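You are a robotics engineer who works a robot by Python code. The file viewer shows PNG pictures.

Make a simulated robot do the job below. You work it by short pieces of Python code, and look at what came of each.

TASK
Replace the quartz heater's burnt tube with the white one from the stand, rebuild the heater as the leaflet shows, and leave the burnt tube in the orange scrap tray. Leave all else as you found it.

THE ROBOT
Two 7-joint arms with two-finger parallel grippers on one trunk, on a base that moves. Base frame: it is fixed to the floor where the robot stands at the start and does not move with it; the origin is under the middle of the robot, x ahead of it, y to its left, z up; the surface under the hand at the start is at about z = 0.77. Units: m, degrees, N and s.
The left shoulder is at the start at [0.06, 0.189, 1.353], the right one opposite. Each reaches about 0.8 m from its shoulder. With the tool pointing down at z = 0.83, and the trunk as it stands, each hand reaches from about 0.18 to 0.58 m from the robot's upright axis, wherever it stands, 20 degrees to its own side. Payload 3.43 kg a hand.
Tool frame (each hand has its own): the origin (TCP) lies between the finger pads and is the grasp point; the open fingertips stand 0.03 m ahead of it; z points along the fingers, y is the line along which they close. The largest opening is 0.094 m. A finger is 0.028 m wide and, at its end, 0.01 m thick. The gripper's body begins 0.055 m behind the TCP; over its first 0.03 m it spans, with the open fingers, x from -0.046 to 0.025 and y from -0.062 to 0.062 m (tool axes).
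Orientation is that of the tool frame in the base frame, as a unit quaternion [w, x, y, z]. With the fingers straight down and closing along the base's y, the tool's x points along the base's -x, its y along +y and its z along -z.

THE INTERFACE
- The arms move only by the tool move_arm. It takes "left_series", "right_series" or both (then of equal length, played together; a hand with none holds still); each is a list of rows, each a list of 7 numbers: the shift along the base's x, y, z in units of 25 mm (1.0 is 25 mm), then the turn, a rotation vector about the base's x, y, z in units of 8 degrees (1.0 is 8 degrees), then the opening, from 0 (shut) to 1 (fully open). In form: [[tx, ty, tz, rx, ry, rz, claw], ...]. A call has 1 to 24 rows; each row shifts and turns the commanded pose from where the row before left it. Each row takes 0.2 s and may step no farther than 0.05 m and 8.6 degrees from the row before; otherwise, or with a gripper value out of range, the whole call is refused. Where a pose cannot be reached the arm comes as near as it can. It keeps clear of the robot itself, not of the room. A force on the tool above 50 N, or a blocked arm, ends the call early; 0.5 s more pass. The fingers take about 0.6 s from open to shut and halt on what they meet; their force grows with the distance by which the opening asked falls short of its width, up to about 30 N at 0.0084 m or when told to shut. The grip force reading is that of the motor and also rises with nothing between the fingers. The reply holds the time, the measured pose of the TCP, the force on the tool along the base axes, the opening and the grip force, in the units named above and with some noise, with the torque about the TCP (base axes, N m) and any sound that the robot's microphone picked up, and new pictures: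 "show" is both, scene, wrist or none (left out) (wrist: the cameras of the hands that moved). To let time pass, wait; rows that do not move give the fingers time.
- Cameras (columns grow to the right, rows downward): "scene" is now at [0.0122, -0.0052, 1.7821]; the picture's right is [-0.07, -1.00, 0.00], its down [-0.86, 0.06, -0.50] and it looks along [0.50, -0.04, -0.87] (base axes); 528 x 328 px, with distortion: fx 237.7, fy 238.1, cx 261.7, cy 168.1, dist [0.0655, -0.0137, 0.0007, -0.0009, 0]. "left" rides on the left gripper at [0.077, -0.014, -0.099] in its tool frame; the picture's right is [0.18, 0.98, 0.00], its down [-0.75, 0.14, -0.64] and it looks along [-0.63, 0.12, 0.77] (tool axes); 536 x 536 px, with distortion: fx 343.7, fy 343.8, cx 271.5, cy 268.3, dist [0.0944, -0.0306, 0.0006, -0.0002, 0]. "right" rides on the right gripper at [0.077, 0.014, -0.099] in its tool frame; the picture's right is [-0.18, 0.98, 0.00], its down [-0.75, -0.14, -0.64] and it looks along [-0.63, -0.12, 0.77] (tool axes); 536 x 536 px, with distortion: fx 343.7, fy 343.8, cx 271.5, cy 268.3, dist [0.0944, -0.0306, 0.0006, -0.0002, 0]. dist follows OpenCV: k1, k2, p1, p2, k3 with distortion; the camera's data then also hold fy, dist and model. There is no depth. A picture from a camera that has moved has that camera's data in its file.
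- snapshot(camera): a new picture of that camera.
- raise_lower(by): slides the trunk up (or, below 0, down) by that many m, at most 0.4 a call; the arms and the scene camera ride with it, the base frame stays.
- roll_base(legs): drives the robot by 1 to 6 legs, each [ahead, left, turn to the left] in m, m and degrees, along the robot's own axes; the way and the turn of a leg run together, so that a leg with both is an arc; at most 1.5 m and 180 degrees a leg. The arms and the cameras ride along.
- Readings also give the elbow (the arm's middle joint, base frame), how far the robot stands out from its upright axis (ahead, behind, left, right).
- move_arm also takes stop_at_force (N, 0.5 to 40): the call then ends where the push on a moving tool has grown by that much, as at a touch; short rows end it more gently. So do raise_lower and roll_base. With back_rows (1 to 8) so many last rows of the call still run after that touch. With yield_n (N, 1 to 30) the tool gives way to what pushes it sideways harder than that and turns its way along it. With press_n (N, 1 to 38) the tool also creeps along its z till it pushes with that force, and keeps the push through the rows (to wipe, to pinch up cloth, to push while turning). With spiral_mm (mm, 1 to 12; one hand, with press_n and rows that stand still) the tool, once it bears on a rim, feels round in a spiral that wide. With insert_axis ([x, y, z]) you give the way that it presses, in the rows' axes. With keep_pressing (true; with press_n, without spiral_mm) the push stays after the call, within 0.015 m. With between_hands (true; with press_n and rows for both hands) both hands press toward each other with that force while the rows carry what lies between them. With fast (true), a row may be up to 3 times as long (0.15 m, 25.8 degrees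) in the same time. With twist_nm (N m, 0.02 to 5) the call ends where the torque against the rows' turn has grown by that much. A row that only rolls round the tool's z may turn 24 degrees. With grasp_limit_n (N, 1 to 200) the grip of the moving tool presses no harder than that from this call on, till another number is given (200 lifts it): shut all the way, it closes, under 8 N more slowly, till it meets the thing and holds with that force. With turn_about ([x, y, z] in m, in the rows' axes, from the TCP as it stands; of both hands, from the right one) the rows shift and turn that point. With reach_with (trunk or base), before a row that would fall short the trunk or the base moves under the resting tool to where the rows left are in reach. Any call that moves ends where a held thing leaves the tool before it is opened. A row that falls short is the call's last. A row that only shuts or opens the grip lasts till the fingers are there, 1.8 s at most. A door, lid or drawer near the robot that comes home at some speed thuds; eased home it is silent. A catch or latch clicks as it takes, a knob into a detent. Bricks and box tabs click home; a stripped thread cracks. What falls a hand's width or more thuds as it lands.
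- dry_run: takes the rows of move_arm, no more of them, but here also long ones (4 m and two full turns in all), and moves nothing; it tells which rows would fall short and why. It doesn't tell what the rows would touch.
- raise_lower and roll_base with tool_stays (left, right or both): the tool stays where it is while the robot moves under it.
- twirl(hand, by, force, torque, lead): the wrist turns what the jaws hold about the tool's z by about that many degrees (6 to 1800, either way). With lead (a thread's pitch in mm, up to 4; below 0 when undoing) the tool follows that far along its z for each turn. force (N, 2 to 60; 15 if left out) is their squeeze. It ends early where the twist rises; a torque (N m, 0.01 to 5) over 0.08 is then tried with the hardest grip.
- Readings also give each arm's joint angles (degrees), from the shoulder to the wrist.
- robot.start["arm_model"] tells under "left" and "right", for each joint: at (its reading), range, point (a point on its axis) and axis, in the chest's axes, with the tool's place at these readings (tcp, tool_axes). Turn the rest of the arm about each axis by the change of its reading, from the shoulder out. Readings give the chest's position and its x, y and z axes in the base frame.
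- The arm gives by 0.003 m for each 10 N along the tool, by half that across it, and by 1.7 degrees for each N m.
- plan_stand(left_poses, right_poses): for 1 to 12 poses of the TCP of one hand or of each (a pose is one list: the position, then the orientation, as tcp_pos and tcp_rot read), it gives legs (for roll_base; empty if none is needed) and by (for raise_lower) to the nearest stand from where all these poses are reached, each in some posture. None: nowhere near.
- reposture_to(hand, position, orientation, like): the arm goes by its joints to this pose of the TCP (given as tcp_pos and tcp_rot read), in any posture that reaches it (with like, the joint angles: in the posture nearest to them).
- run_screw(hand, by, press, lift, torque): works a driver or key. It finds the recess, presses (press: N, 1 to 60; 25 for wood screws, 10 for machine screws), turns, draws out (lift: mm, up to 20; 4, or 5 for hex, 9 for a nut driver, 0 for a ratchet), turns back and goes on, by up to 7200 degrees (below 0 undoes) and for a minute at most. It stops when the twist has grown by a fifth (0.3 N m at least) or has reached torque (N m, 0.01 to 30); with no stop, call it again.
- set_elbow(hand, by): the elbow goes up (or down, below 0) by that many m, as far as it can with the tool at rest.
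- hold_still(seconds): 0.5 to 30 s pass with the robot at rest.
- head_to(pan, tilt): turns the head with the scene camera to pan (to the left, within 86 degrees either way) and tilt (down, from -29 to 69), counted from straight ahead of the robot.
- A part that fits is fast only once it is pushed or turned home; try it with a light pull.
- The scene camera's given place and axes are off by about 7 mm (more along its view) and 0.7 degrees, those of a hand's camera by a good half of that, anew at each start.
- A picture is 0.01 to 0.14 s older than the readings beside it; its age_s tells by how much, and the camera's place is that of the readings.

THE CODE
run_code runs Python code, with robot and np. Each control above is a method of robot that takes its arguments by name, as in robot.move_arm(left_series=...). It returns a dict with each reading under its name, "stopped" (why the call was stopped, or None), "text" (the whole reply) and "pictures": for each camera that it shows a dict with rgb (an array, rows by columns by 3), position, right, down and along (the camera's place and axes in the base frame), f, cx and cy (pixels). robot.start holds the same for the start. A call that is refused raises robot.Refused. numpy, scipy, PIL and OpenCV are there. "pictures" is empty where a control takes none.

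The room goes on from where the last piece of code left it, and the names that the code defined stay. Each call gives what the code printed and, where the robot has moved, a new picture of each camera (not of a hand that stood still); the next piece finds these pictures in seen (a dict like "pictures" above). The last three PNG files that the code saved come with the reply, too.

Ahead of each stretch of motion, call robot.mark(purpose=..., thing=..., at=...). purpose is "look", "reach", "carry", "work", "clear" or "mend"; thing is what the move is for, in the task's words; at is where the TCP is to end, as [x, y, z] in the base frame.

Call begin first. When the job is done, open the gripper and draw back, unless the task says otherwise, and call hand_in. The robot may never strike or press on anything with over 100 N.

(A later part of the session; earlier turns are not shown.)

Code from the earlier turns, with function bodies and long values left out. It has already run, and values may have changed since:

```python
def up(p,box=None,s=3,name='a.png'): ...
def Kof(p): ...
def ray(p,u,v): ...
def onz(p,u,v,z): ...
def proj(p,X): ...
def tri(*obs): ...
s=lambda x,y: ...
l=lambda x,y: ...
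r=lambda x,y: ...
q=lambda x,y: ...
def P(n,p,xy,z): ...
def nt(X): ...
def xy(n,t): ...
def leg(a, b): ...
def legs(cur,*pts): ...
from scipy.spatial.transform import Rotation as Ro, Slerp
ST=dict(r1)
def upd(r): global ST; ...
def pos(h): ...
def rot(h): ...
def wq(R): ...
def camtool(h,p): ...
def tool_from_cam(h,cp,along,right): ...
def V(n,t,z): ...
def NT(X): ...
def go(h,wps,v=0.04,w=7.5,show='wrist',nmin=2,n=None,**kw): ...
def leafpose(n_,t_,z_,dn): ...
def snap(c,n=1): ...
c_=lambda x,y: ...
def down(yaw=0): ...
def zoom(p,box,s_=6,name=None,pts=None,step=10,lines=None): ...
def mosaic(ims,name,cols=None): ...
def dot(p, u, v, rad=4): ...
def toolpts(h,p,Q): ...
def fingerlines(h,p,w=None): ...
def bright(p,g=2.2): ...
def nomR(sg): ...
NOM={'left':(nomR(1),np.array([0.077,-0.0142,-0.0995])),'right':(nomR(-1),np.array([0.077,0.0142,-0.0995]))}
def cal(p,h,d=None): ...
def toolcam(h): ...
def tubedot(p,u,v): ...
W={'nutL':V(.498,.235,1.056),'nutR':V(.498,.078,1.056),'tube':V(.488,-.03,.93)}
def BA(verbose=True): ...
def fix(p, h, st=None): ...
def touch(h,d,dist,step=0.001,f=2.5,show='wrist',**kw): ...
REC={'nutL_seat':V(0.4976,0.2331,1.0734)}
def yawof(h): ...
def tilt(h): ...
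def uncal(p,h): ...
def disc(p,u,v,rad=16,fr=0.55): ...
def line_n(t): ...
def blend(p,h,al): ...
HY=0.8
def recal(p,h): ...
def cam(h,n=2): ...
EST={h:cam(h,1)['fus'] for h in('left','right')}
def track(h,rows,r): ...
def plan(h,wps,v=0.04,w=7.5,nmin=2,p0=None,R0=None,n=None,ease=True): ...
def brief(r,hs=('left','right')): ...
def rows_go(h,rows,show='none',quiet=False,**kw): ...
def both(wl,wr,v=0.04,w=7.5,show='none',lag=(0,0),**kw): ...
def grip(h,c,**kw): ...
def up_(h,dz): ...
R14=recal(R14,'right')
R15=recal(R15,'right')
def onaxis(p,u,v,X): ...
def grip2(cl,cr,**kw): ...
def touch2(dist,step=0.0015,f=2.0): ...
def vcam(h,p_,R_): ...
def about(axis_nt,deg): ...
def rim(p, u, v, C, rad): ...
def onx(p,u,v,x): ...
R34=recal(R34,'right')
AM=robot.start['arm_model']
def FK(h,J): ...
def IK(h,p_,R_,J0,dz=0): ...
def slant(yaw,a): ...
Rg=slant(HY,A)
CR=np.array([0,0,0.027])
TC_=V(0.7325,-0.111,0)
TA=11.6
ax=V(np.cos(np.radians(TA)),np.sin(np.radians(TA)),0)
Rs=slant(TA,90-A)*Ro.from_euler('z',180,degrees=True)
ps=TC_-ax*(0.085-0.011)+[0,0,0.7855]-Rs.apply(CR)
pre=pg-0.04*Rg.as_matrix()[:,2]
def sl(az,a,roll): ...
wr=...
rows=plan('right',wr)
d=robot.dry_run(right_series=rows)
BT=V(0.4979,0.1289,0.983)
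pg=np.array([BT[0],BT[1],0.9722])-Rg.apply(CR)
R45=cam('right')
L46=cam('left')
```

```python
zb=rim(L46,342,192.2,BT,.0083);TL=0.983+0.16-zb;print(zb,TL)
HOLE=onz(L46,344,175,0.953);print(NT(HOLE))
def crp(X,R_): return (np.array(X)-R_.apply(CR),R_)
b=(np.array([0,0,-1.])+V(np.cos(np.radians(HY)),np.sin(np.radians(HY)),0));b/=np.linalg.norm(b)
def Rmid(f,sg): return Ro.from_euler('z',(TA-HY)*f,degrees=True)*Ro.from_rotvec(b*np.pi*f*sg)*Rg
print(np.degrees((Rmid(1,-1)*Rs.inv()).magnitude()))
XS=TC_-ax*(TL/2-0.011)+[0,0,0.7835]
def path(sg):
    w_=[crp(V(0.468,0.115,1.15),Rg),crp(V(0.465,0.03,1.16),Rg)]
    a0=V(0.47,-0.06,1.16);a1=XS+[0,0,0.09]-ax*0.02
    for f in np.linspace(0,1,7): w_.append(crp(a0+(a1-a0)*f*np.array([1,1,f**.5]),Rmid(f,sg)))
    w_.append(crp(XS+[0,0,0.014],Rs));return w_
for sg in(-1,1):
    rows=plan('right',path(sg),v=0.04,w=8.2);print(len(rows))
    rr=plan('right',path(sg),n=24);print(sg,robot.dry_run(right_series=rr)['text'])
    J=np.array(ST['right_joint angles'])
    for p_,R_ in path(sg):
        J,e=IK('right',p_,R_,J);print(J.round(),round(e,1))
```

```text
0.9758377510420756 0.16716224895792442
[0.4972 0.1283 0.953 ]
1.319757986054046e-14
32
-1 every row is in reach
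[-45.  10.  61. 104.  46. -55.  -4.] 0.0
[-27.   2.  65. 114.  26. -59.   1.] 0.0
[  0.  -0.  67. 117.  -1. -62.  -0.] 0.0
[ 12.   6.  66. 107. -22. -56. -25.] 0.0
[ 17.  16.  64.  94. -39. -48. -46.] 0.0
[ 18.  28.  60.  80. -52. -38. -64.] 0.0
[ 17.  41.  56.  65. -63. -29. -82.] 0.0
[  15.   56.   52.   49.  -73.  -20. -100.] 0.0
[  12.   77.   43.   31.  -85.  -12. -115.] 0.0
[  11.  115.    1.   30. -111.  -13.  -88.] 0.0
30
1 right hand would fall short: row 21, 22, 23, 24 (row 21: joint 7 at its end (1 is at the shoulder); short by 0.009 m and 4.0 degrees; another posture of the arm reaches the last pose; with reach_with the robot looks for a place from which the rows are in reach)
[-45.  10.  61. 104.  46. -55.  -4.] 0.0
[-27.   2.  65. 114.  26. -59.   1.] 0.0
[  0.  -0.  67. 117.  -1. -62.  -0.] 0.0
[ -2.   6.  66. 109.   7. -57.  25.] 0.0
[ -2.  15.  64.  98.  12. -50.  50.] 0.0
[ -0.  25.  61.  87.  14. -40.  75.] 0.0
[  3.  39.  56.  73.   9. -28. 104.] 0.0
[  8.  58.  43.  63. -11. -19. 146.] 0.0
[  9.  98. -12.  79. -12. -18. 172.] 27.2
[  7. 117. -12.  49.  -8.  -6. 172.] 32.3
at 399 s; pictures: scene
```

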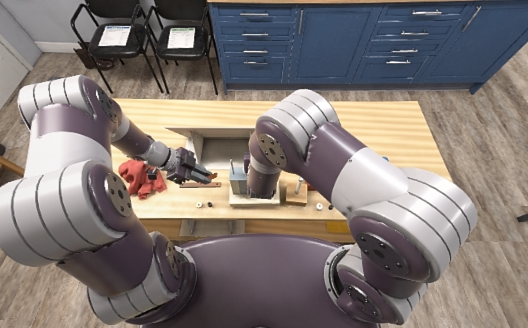

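```python
w_=path(-1)
r_=go('right',w_[:4],v=0.04,w=8.0)
rows=plan('right',w_[4:],v=0.04,w=8.0);print(len(rows))
d=robot.dry_run(right_series=rows[:24]);print(d['text'])
if 'every row' in d['text']:
    r_=rows_go('right',rows);print(ST['right_joint angles'],np.degrees((rot('right')*Rs.inv()).as_rotvec()),NT(w_[-1][0]),ST['chest position'])
    R47=cam('right');S47=snap('scene',2)
    zoom(R47,(120,0,420,340),3,'a.png',step=20);up(S47,(270,110,390,200),9,'b.png')
```

```text
right est [ 0.4774 -0.0757  1.155 ] read [ 0.4779 -0.0759  1.155 ] yaw 50.59 tilt [47.08  8.53] F [0.0, 0.5, -0.1] T [0.0, -0.02, 0.03] w 0.017 g 17.5
23
every row is in reach
right est [ 0.6471 -0.1289  0.8207] read [ 0.6466 -0.1291  0.8209] yaw -168.44 tilt [29.34  6.31] F [-0.5, -0.3, -0.5] T [-0.03, 0.01, -0.02] w 0.017 g 17.3
[11.4, 109.5, 5.5, 32.8, -102.2, -12.3, -97.4] [0.2448 0.4273 0.1219] [ 0.6474 -0.1285  0.8204] [0.0601, 0.1179, 1.3569]
at 407 s; pictures: scene, right, a.png, b.png
```

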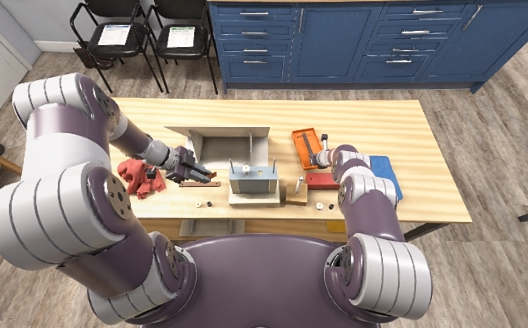

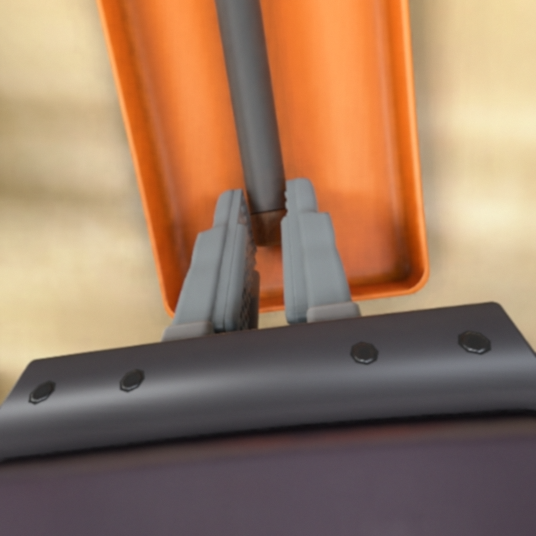

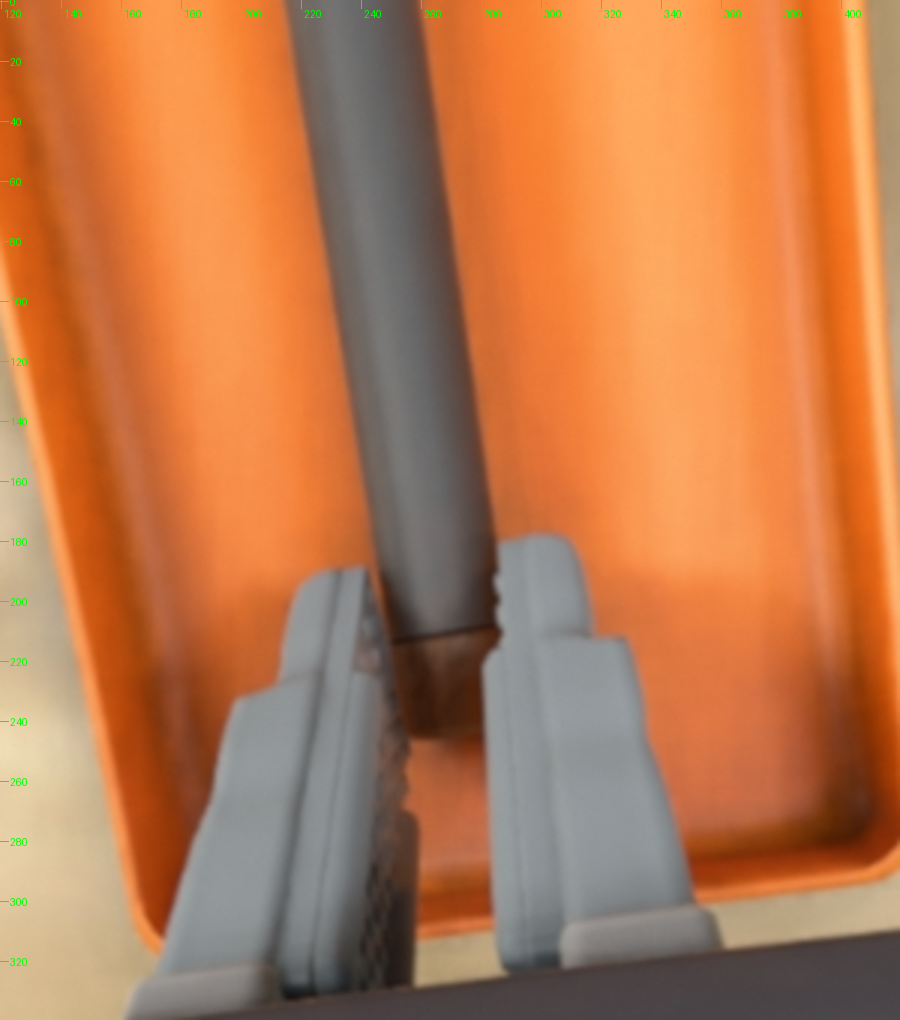

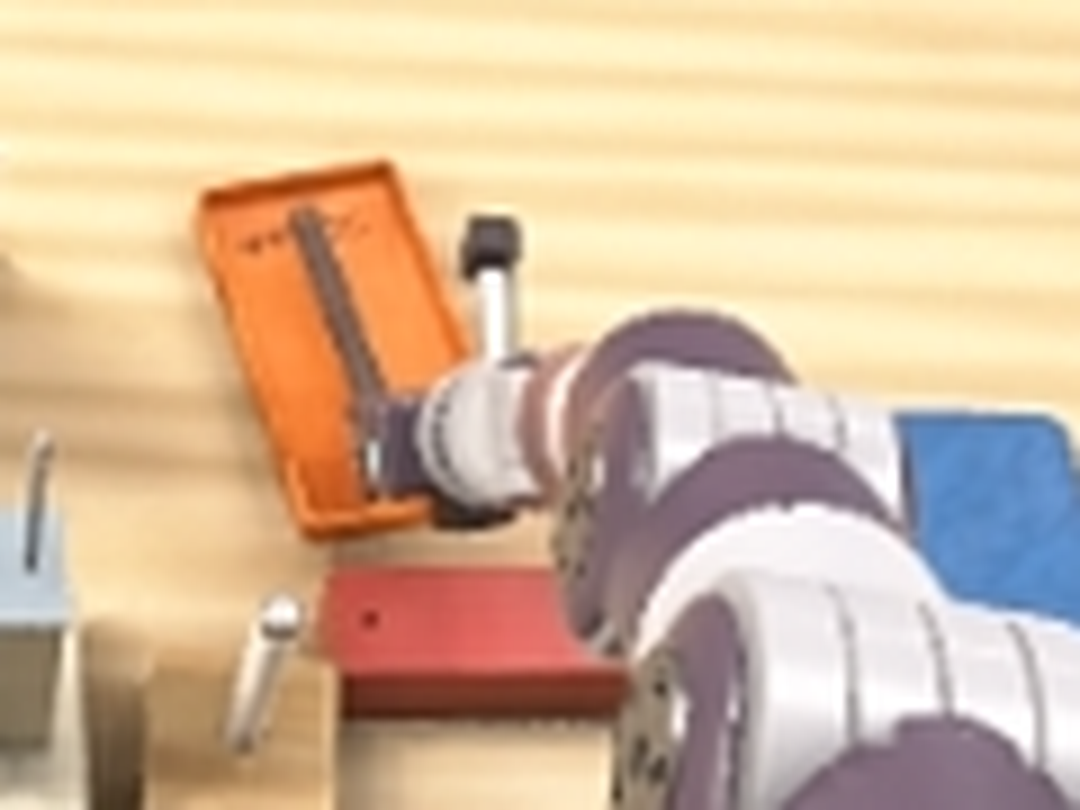

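```python
print(robot.dry_run(right_series=[[0,0,-.018/.025/12,0,0,0,0]]*12)['text'])
r_=touch('right',[0,0,-1],0.018,step=0.0015,f=2.0)
print(NT(EST['right']+rot('right').apply(CR)))
R48=cam('right')
zoom(R48,(120,0,420,340),3,'a.png',step=20)
```

```text
every row is in reach
STOPPED stopped in row 8 (right hand): the arm was blocked (arm near the robot's body); the commanded pose is now the measured one
right est [ 0.647  -0.1291  0.8104] read [ 0.6465 -0.1292  0.8105] yaw -168.30 tilt [29.63  6.4 ] F [-0.6, -0.1, 0.0] T [0.03, 0.06, 0.01] w 0.017 g 17.3
 * stops so far : 1
[ 0.661  -0.1261  0.7875]
at 409 s; pictures: scene, right, a.png
```

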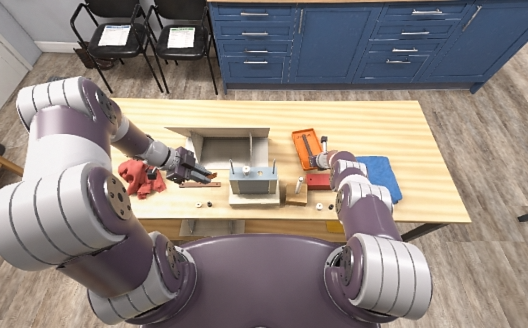

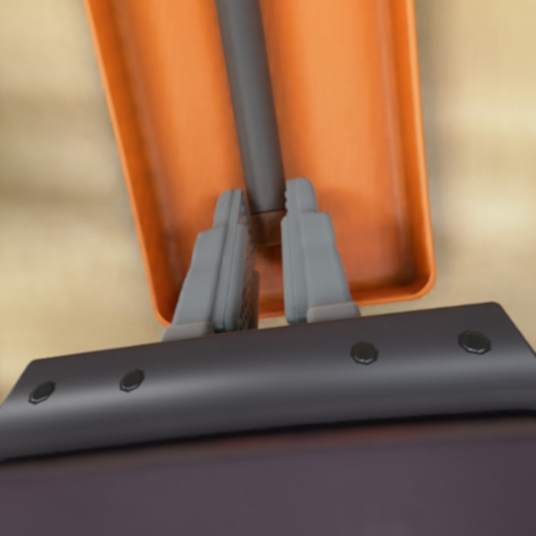

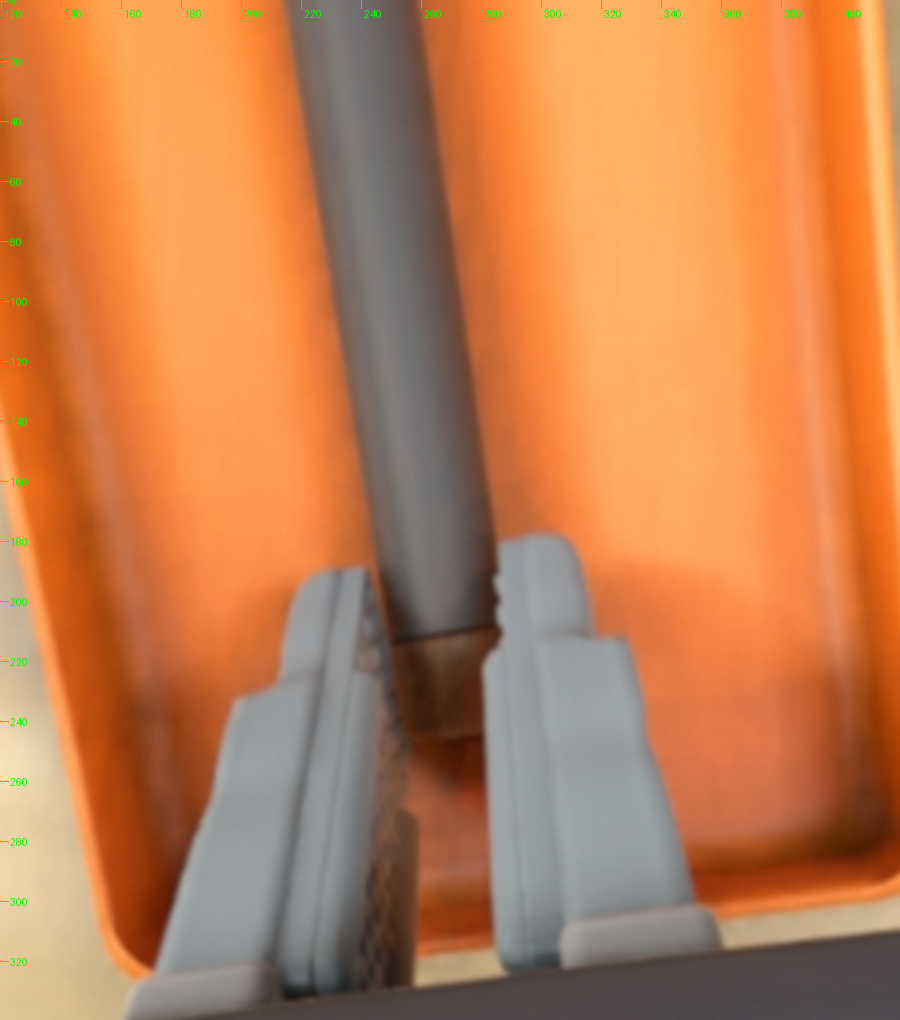

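```python
print(ST['right_joint angles'],ST['right_elbow'],ST['chest position'])
r_=upd(robot.raise_lower(by=-0.006,stop_at_force=2.0))
for h in('left','right'): EST[h]=cam(h,1)['fus']
brief(r_);print(NT(EST['right']+rot('right').apply(CR)),ST['chest position'])
R49=cam('right');zoom(R49,(120,0,420,340),3,'a.png',step=20)
```

```text
[11.5, 116.9, 0.8, 26.5, -115.3, -13.5, -84.0] [0.329, -0.1758, 1.1843] [0.0607, 0.1181, 1.361]
STOPPED the arm was blocked (arm near the robot's body); the commanded pose is now the measured one
left est [0.4121 0.315  1.0986] read [0.4127 0.3144 1.0981] yaw -89.72 tilt [  0.29 -35.23] F [1.0, 0.0, 0.0] T [0.01, -0.02, 0.0] w 0.0152 g 14.9
right est [ 0.6471 -0.1292  0.8104] read [ 0.6466 -0.1291  0.8105] yaw -168.53 tilt [29.76  6.25] F [-0.3, 0.2, -0.3] T [0.01, 0.04, -0.01] w 0.017 g 17.4
 * stops so far : 2
[ 0.6611 -0.1262  0.7875] [0.0607, 0.1181, 1.361]
at 410 s; pictures: scene, a.png
```

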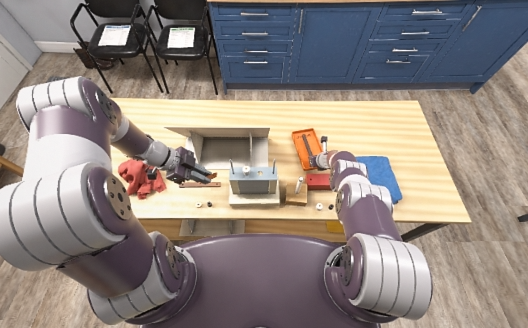

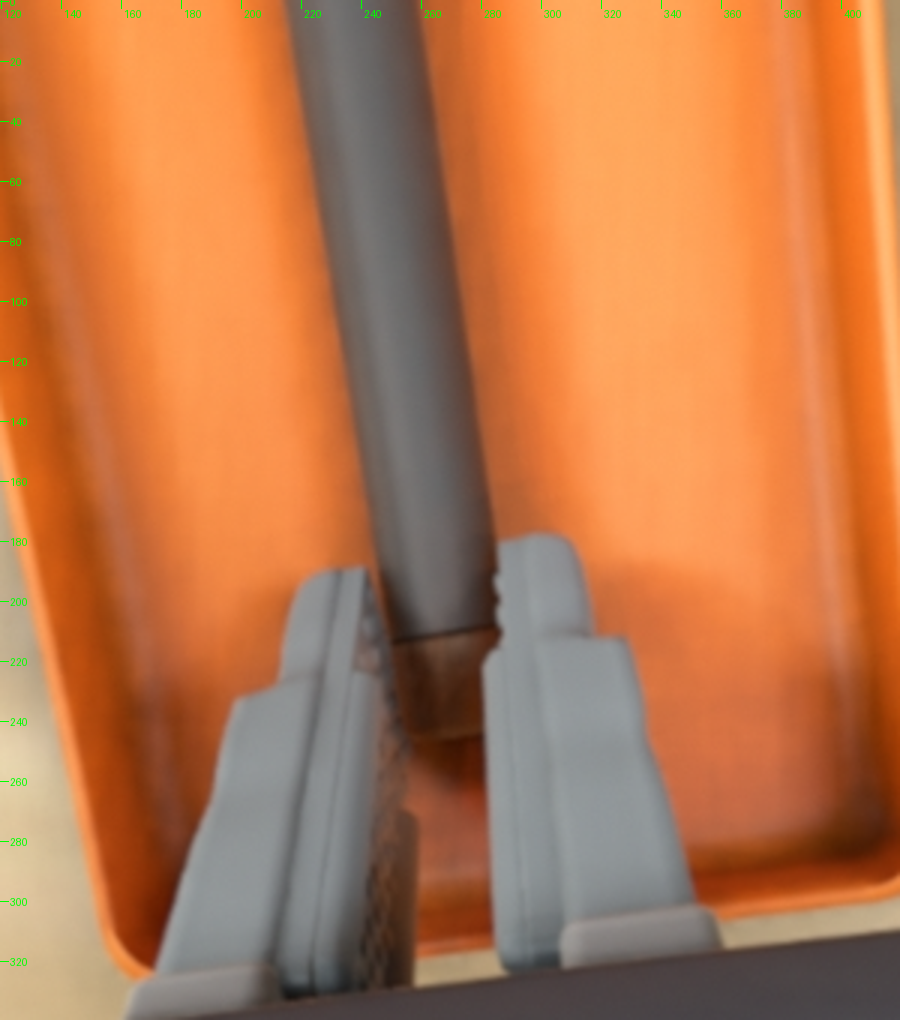

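```python
robot.mark(purpose='clear',thing='burnt tube',at=V(0.62,-0.135,0.90).tolist())
r_=rows_go('right',[[0,0,0,0,0,0,0.34]])
print(r_['text'][-400:])
R50=cam('right');zoom(R50,(120,0,420,340),3,'a.png',step=20)
```

```text
right est [ 0.6469 -0.1293  0.8106] read [ 0.6462 -0.1293  0.8109] yaw -168.27 tilt [29.65  6.29] F [0.15, 0.02, -0.16] T [0.0, 0.03, -0.01] w 0.0321 g 0.1
 * stops so far : 2
ht_elbow: [0.3289, -0.1777, 1.184]
right joints allow a turn about the tool's z of: [20.0, -60.0]
trunk travel left (down, up): [-0.934, 0.056]
robot x, y, heading: [0.0572, 0.1199, -10.3]
stands out: [0.643, 0.242, 0.373, 0.327]
chest position: [0.0606, 0.1181, 1.361]
chest axes: [[0.9844, -0.1757, -0.0021], [0.1757, 0.9844, 0.0], [0.002, -0.0003, 1.0]]
head pan, tilt: [0.0, 60.1]
stops so far: 2
at 411 s; pictures: scene, right, a.png
```

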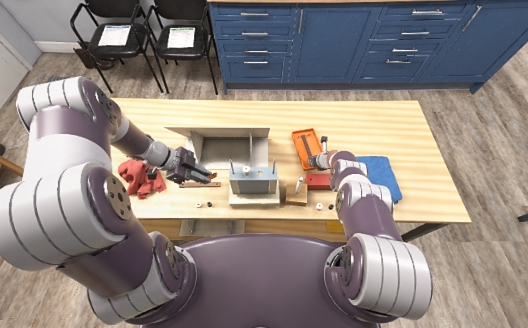

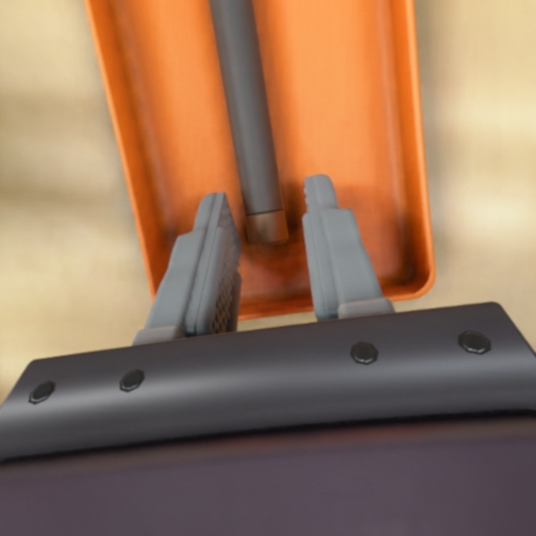

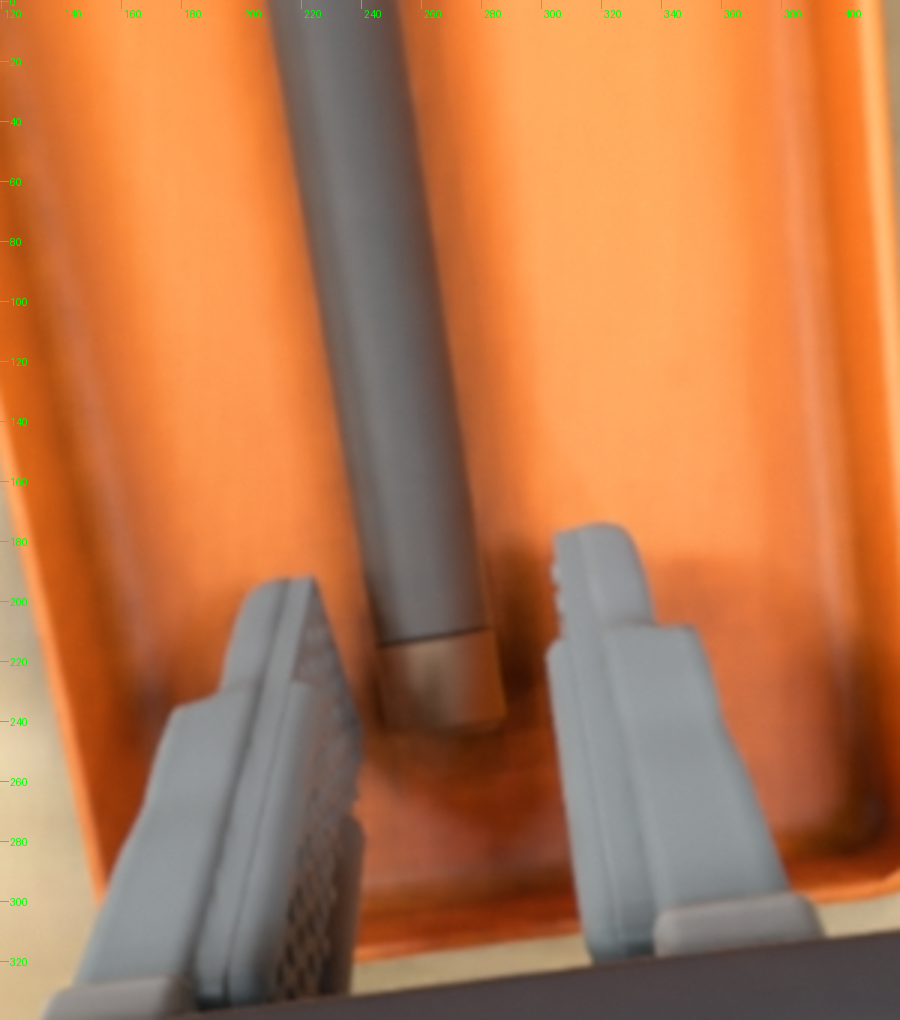

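```python
NTB=W['tube'].copy()
wr=[(up_('right',0.04)-ax*0.008,None),(V(0.605,-0.125,0.95),sl(0,43,160)),(V(0.56,-0.10,1.02),sl(-5,42,135)),(V(0.51,-0.06,1.04),sl(0,15,108)),(NTB+[0,0,0.075],down(90+HY),0.38),(NTB+[0,0,0.05],down(90+HY),0.38)]
J=np.array(ST['right_joint angles'])
for wp in wr:
    J,e=IK('right',wp[0],wp[1] or rot('right'),J) if wp[1] is None else IK('right',wp[0],wp[1],J);print(J.round(),round(e,1))
rows=plan('right',wr);print(len(rows));d=robot.dry_run(right_series=rows);print(d['text'])
```

```text
[  12.   93.   33.   20. -107.  -13.  -93.] 0.0
[  10.   54.   90.    2.  -37.  -11. -130.] 0.0
[   5.   22.   95.   39.    1.  -18. -136.] 0.0
[  -0.   14.   86.   48.   -0.   16. -107.] 0.0
[ -4.  24.  79.  45.  -0.  32. -86.] 0.0
[ -4.  30.  78.  42.  -0.  30. -86.] 0.0
19
right hand would fall short: row 17, 18 (row 17: joint 7 at its end (1 is at the shoulder); short by 0.014 m and 7.0 degrees; another posture of the arm reaches the last pose; with reach_with the robot looks for a place from which the rows are in reach)
at 411 s; pictures: scene
```

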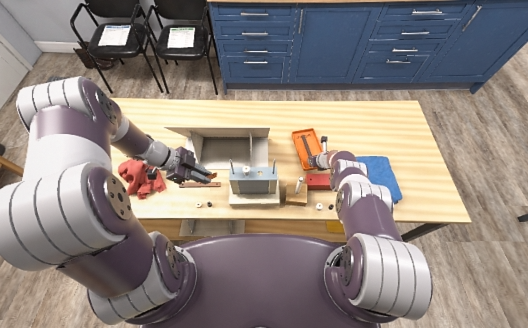

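```python
def shoulder(h): return NT(np.array(ST['chest position'])+np.array(ST['chest axes']).T@np.array(AM[h]['point'][1]))
def azof(h,X): d=NT(X)-shoulder(h); return np.degrees(np.arctan2(d[1],d[0]))
def ip(X,a,roll,c=None): return (X,sl(azof('right',X),a,roll),c)
for a1,a2 in[(45,45),(50,52),(55,58)]:
    wr=[(up_('right',0.04)-ax*0.008,None),ip(V(0.605,-0.125,0.95),a1,160),ip(V(0.55,-0.09,1.02),a2,135),ip(V(0.51,-0.06,1.04),28,112),ip(V(0.49,-0.04,1.035),8,95),(NTB+[0,0,0.05],down(90+HY),0.38)]
    rows=plan('right',wr);d=robot.dry_run(right_series=rows[:24]);print(a1,a2,len(rows),d['text'])
    if 'every row' in d['text'] and len(rows)<=24: break
```

```text
45 45 19 right hand would fall short: row 18, 19 (row 18: the arm can't take that pose from this posture; short by 0.023 m and 6.0 degrees; another posture of the arm reaches the last pose; with reach_with the robot looks for a place from which the rows are in reach)
50 52 20 right hand would fall short: row 19, 20 (row 19: the arm can't take that pose from this posture; short by 0.024 m and 6.0 degrees; another posture of the arm reaches the last pose; with reach_with the robot looks for a place from which the rows are in reach)
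55 58 21 right hand would fall short: row 20, 21 (row 20: the arm can't take that pose from this posture; short by 0.024 m and 6.0 degrees; another posture of the arm reaches the last pose; with reach_with the robot looks for a place from which the rows are in reach)
at 411 s; pictures: scene
```

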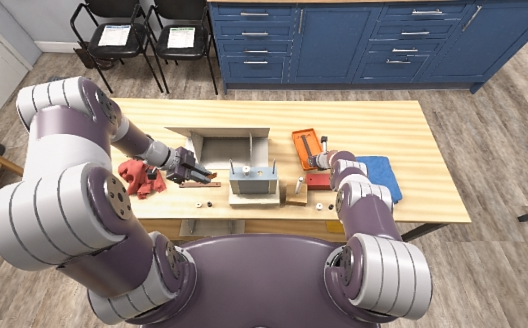

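```python
import itertools
ok=[]
for az1,a1,a2,z1 in itertools.product((12,25),(45,60),(50,65),(0.93,)):
    wr=[(up_('right',0.03)-ax*0.008,sl(14,38,178)),(V(0.60,-0.12,z1),sl(az1,a1,165)),ip(V(0.54,-0.09,1.02),a2,135),ip(V(0.50,-0.055,1.04),25,110),ip(V(0.487,-0.038,1.035),6,93),(NTB+[0,0,0.05],down(90+HY),0.38)]
    rows=plan('right',wr,w=8.2);d=robot.dry_run(right_series=plan('right',wr,n=min(24,len(rows))));print(az1,a1,a2,len(rows),d['text'][:150])
    if 'every row' in d['text']: ok.append((len(rows),wr))
```

```text
12 45 50 18 right hand would fall short: row 17, 18 (row 17: the arm can't take that pose from this posture; short by 0.02 m and 6.0 degrees; another posture of t
12 45 65 20 every row is in reach
12 60 50 19 right hand would fall short: row 18, 19 (row 18: the arm can't take that pose from this posture; short by 0.023 m and 7.0 degrees; another posture of 
12 60 65 20 right hand would fall short: row 19, 20 (row 19: the arm can't take that pose from this posture; short by 0.022 m and 7.0 degrees; another posture of 
25 45 50 19 right hand would fall short: row 18, 19 (row 18: the arm can't take that pose from this posture; short by 0.021 m and 7.0 degrees; another posture of 
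25 45 65 21 right hand would fall short: row 20, 21 (row 20: the arm can't take that pose from this posture; short by 0.022 m and 7.0 degrees; another posture of 
25 60 50 20 every row is in reach
25 60 65 21 right hand would fall short: row 20, 21 (row 20: the arm can't take that pose from this posture; short by 0.022 m and 7.0 degrees; another posture of
at 411 s; pictures: scene
```

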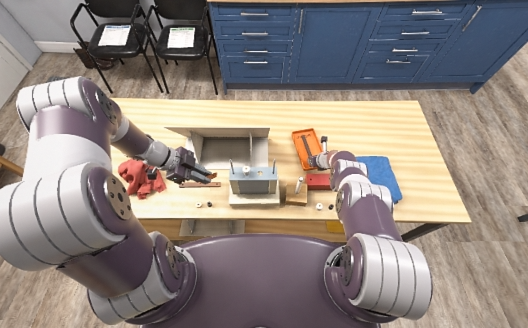

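```python
r_=go('right',[(up_('right',0.04)-ax*0.008,None),(V(0.60,-0.125,0.96),sl(8,38,172),0.38)])
J0=np.array(ST['right_joint angles']);print(J0)
hov=NTB+[0,0,0.08]
J1,e=IK('right',hov,down(90+HY),np.array([-4,40,30,85,0,25,-86.]));print(J1.round(),e)
Cx=np.array(ST['chest axes']).T;cp=np.array(ST['chest position'])
for f in np.linspace(0,1,7):
    a,b_,_=FK('right',J0+(J1-J0)*f);print(NT(Cx@a+cp).round(3),NT(Cx@(a+b_@NOM['right'][1])+cp).round(3))
```

```text
right est [ 0.5992 -0.1253  0.9607] read [ 0.5979 -0.1258  0.9613] yaw 177.52 tilt [35.01  5.09] F [0.5, -0.5, 0.3] T [0.0, 0.02, 0.02] w 0.0356 g 0.1
 * stops so far : 2
[  12.3   55.8   83.4    8.1  -73.5  -13.  -114.8]
[ -4.  48.  34.  82.  -0.  15. -86.] 3.708430870117296e-05
[ 0.596 -0.126  0.962] [ 0.596 -0.151  1.086]
[ 0.599 -0.12   0.963] [ 0.601 -0.159  1.084]
[ 0.593 -0.111  0.967] [ 0.595 -0.162  1.083]
[ 0.577 -0.098  0.974] [ 0.577 -0.159  1.085]
[ 0.553 -0.08   0.985] [ 0.549 -0.149  1.091]
[ 0.52  -0.058  1.001] [ 0.511 -0.132  1.103]
[ 0.48  -0.032  1.023] [ 0.467 -0.109  1.122]
at 412 s; pictures: scene, right
```

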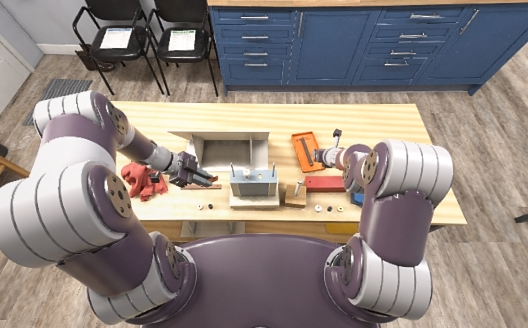

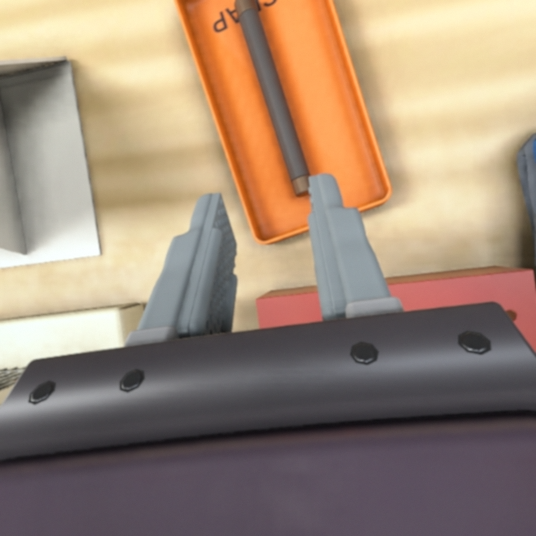

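```python
print(ST['chest position'],ST['trunk travel left (down, up)'])
robot.mark(purpose='reach',thing='white tube',at=(NTB+[0,0,0.012]).tolist())
r_=upd(robot.reposture_to(hand='right',position=hov.tolist(),orientation=wq(down(90+HY)),like=[-4,44,32,85,0,19,-86]))
EST['right']=.5*(hov+cam('right',1)['fus']);brief(r_);print(ST['right_joint angles'],ST['chest position'])
R51=cam('right');L51=cam('left')
zoom(R51,(200,60,360,240),6,'a.png',pts=proj(R51,[NTB,NTB-[0,0,0.135]]))
R34=recal(R34,'right')
mosaic([zoom(R34,(260,20,330,105),8),zoom(R14,(70,55,190,160),6)],'b.png')
```

```text
[0.0583, 0.1186, 1.386] [-0.934, 0.056]
left est [0.4121 0.315  1.0986] read [0.4127 0.3148 1.098 ] yaw -89.69 tilt [  0.22 -35.3 ] F [-0.9, -0.4, -0.4] T [0.04, 0.0, -0.03] w 0.0152 g 14.3
right est [ 0.4802 -0.032   1.0234] read [ 0.4804 -0.0325  1.0239] yaw 90.69 tilt [-0.16 -0.02] F [0.2, -0.4, -0.3] T [-0.03, -0.02, 0.01] w 0.0356 g 0.0
 * stops so far : 2
[-4.5, 42.3, 45.5, 74.1, -0.4, 18.1, -86.0] [0.0602, 0.1192, 1.386]
at 415 s; pictures: scene, right, a.png, b.png
```

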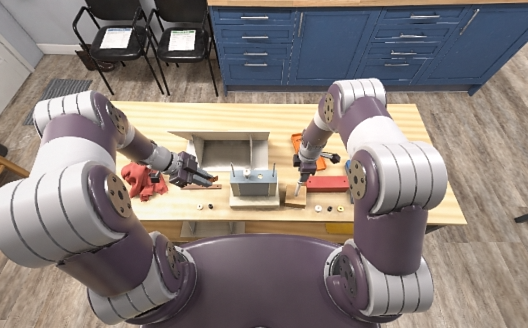

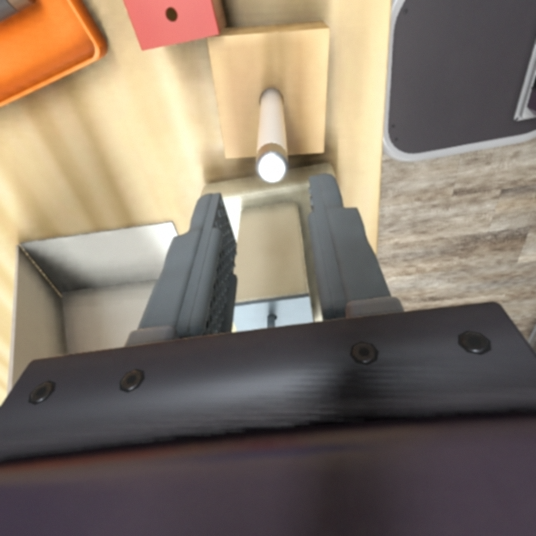

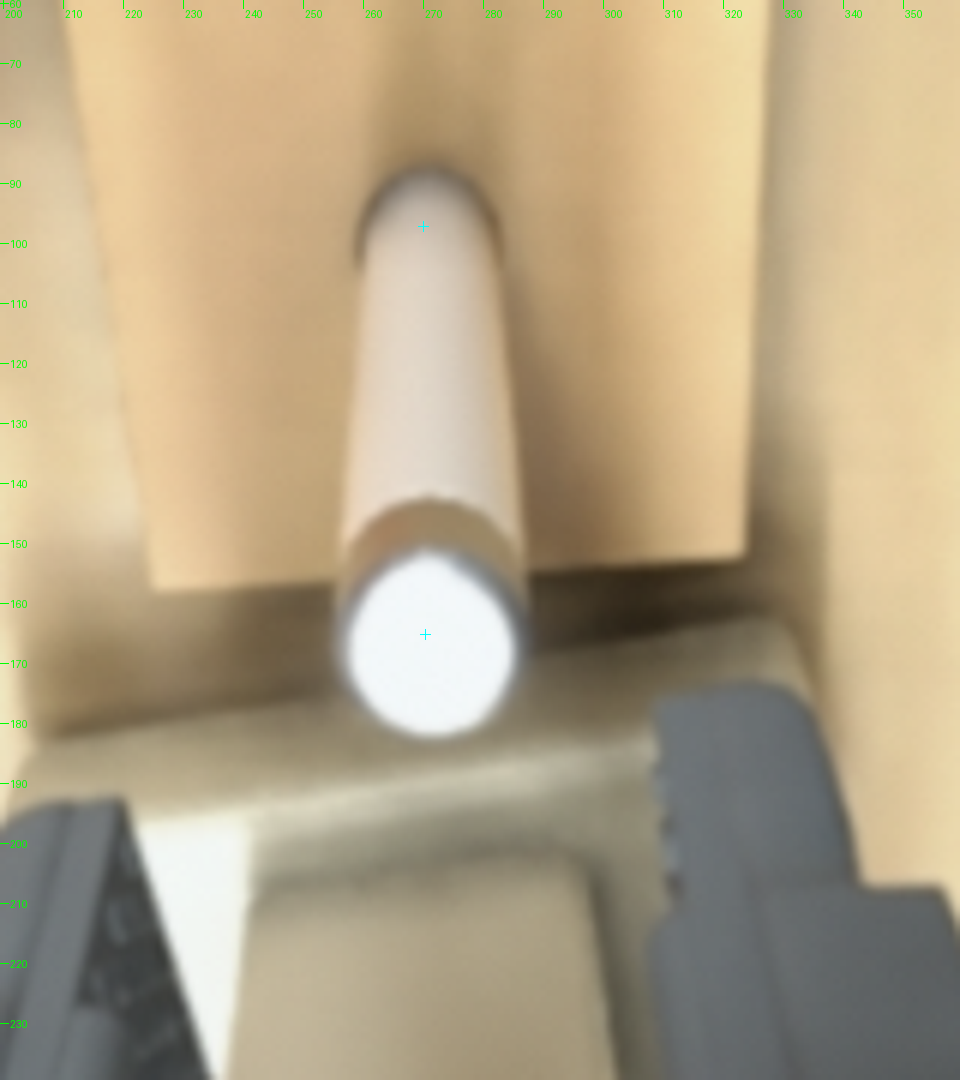

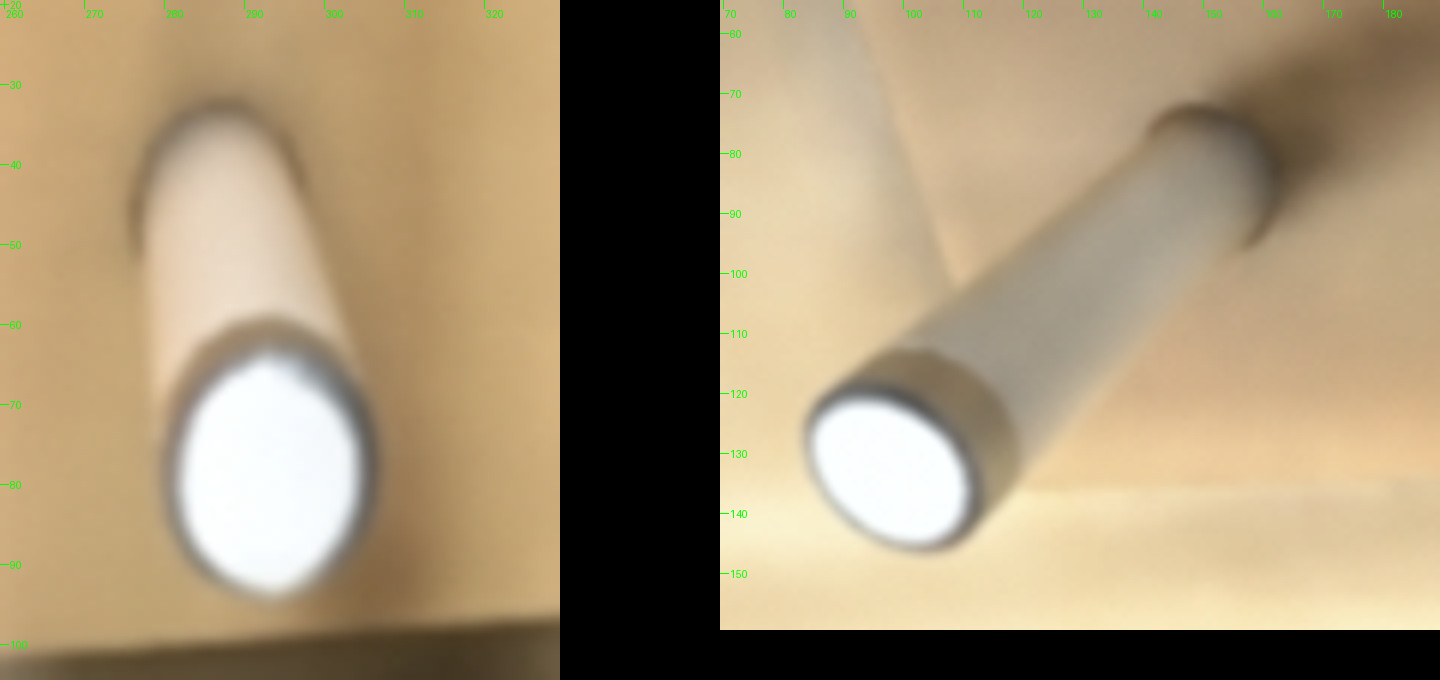

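```python
X,e=tri((R51,271.5,166.3),(R34,293.2,78.3),(R14,98,133.2),(R15,443.1,88.8));print(NT(X),e)
X2,e=tri((R51,271,98),(R34,286.6,44.5),(R14,151,85));print('foot',NT(X2),e)
NTB=onz(R51,271.5,166.3,0.943);print(NT(NTB))
r_=go('right',[([NTB[0],NTB[1],0.953],down(90+HY),0.32)],v=0.02)
r_=grip('right',0.0,grasp_limit_n=20)
R52=cam('right');REC['new_stand']=(EST['right'].copy(),rot('right'))
robot.mark(purpose='carry',thing='white tube',at=V(0.4975,0.1285,0.993).tolist())
r_=go('right',[(up_('right',0.042),)],v=0.008,stop_at_force=6)
R53=cam('right')
mosaic([zoom(p,(215,70,335,290),4,step=20) for p in(R52,R53)],'a.png')
```

```text
[ 0.4796 -0.0318  0.943 ] [0.0003, 0.0011, 0.0007, 0.0009]
foot [ 0.4794 -0.0324  0.8144] [0.0007, 0.001, 0.0014]
[ 0.4795 -0.0315  0.943 ]
right est [ 0.4789 -0.0314  0.953 ] read [ 0.4777 -0.0313  0.9525] yaw 90.69 tilt [-0.18  0.15] F [-0.3, 0.0, -0.6] T [-0.02, 0.02, -0.01] w 0.03 g 0.0
 * stops so far : 2
right est [ 0.4788 -0.031   0.9528] read [ 0.4778 -0.0309  0.9528] yaw 90.77 tilt [0.07 0.09] F [-0.32, -0.2, 0.05] T [0.01, -0.02, -0.01] w 0.0167 g 14.6
 * stops so far : 2
right est [ 0.4792 -0.0318  0.9946] read [ 0.4795 -0.034   0.9942] yaw 90.86 tilt [0.07 0.09] F [0.3, 0.0, -0.3] T [-0.04, -0.01, -0.01] w 0.0166 g 18.2
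 * stops so far : 2
at 420 s; pictures: scene, right, a.png
```

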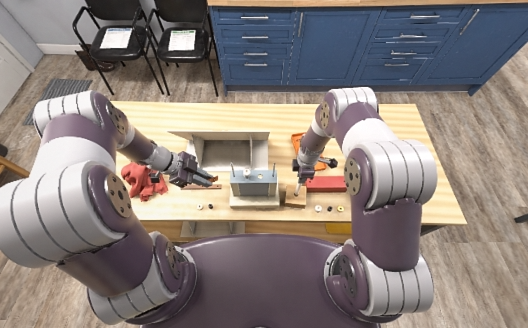

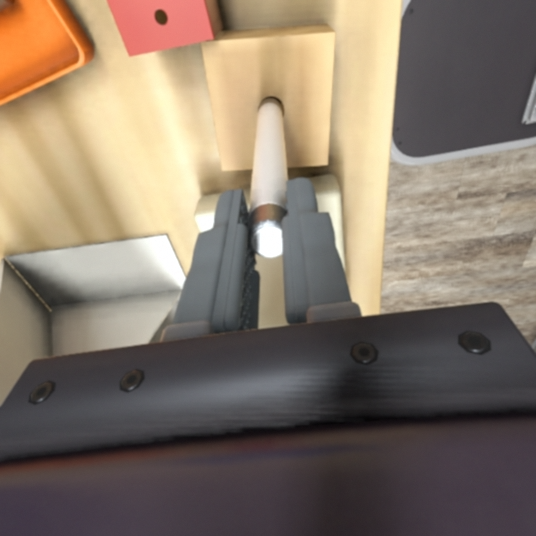

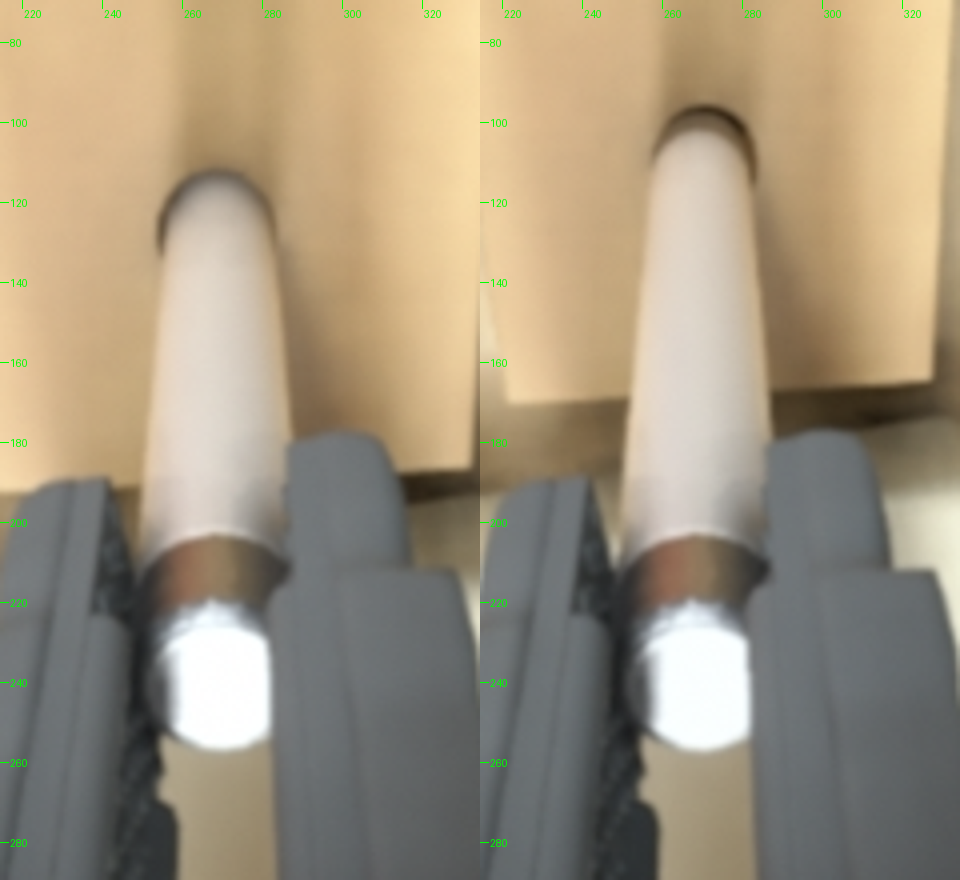

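```python
HOLE=V(0.4977,0.1286,0.953)
wr=[(up_('right',0.04),),(V(0.472,-0.02,1.15),),(V(0.468,0.06,1.165),),(V(0.472,0.105,1.162),),([HOLE[0],HOLE[1],1.155],),([HOLE[0],HOLE[1],1.139],down(90+HY))]
rows=plan('right',wr,v=0.03);d=robot.dry_run(right_series=rows);print(d['text'])
r_=rows_go('right',rows)
R54=cam('right',3);L54=cam('left',3)
th=np.linspace(0,2*np.pi,40)
def circ(C,r_): return np.array(C)+np.c_[r_*np.cos(th),r_*np.sin(th),0*th]
mosaic([zoom(R54,(235,70,305,140),10,step=10),zoom(L54,(310,155,380,225),10)],'a.png')
mosaic([zoom(R54,(235,70,305,140),10,step=10,lines=[proj(R54,circ(HOLE,.0097)),proj(R54,circ(HOLE+[0,0,.009],.0083))]),zoom(L54,(310,155,380,225),10,lines=[proj(L54,circ(HOLE,.0097)),proj(L54,circ(HOLE+[0,0,.009],.0083))])],'b.png')
```

```text
every row is in reach
right est [0.4981 0.1294 1.1401] read [0.4985 0.1302 1.1408] yaw 90.77 tilt [ 0.09 -0.07] F [0.9, 0.2, 0.7] T [0.02, 0.0, -0.05] w 0.0166 g 17.6
 * stops so far : 2
at 423 s; pictures: scene, right, a.png, b.png
```

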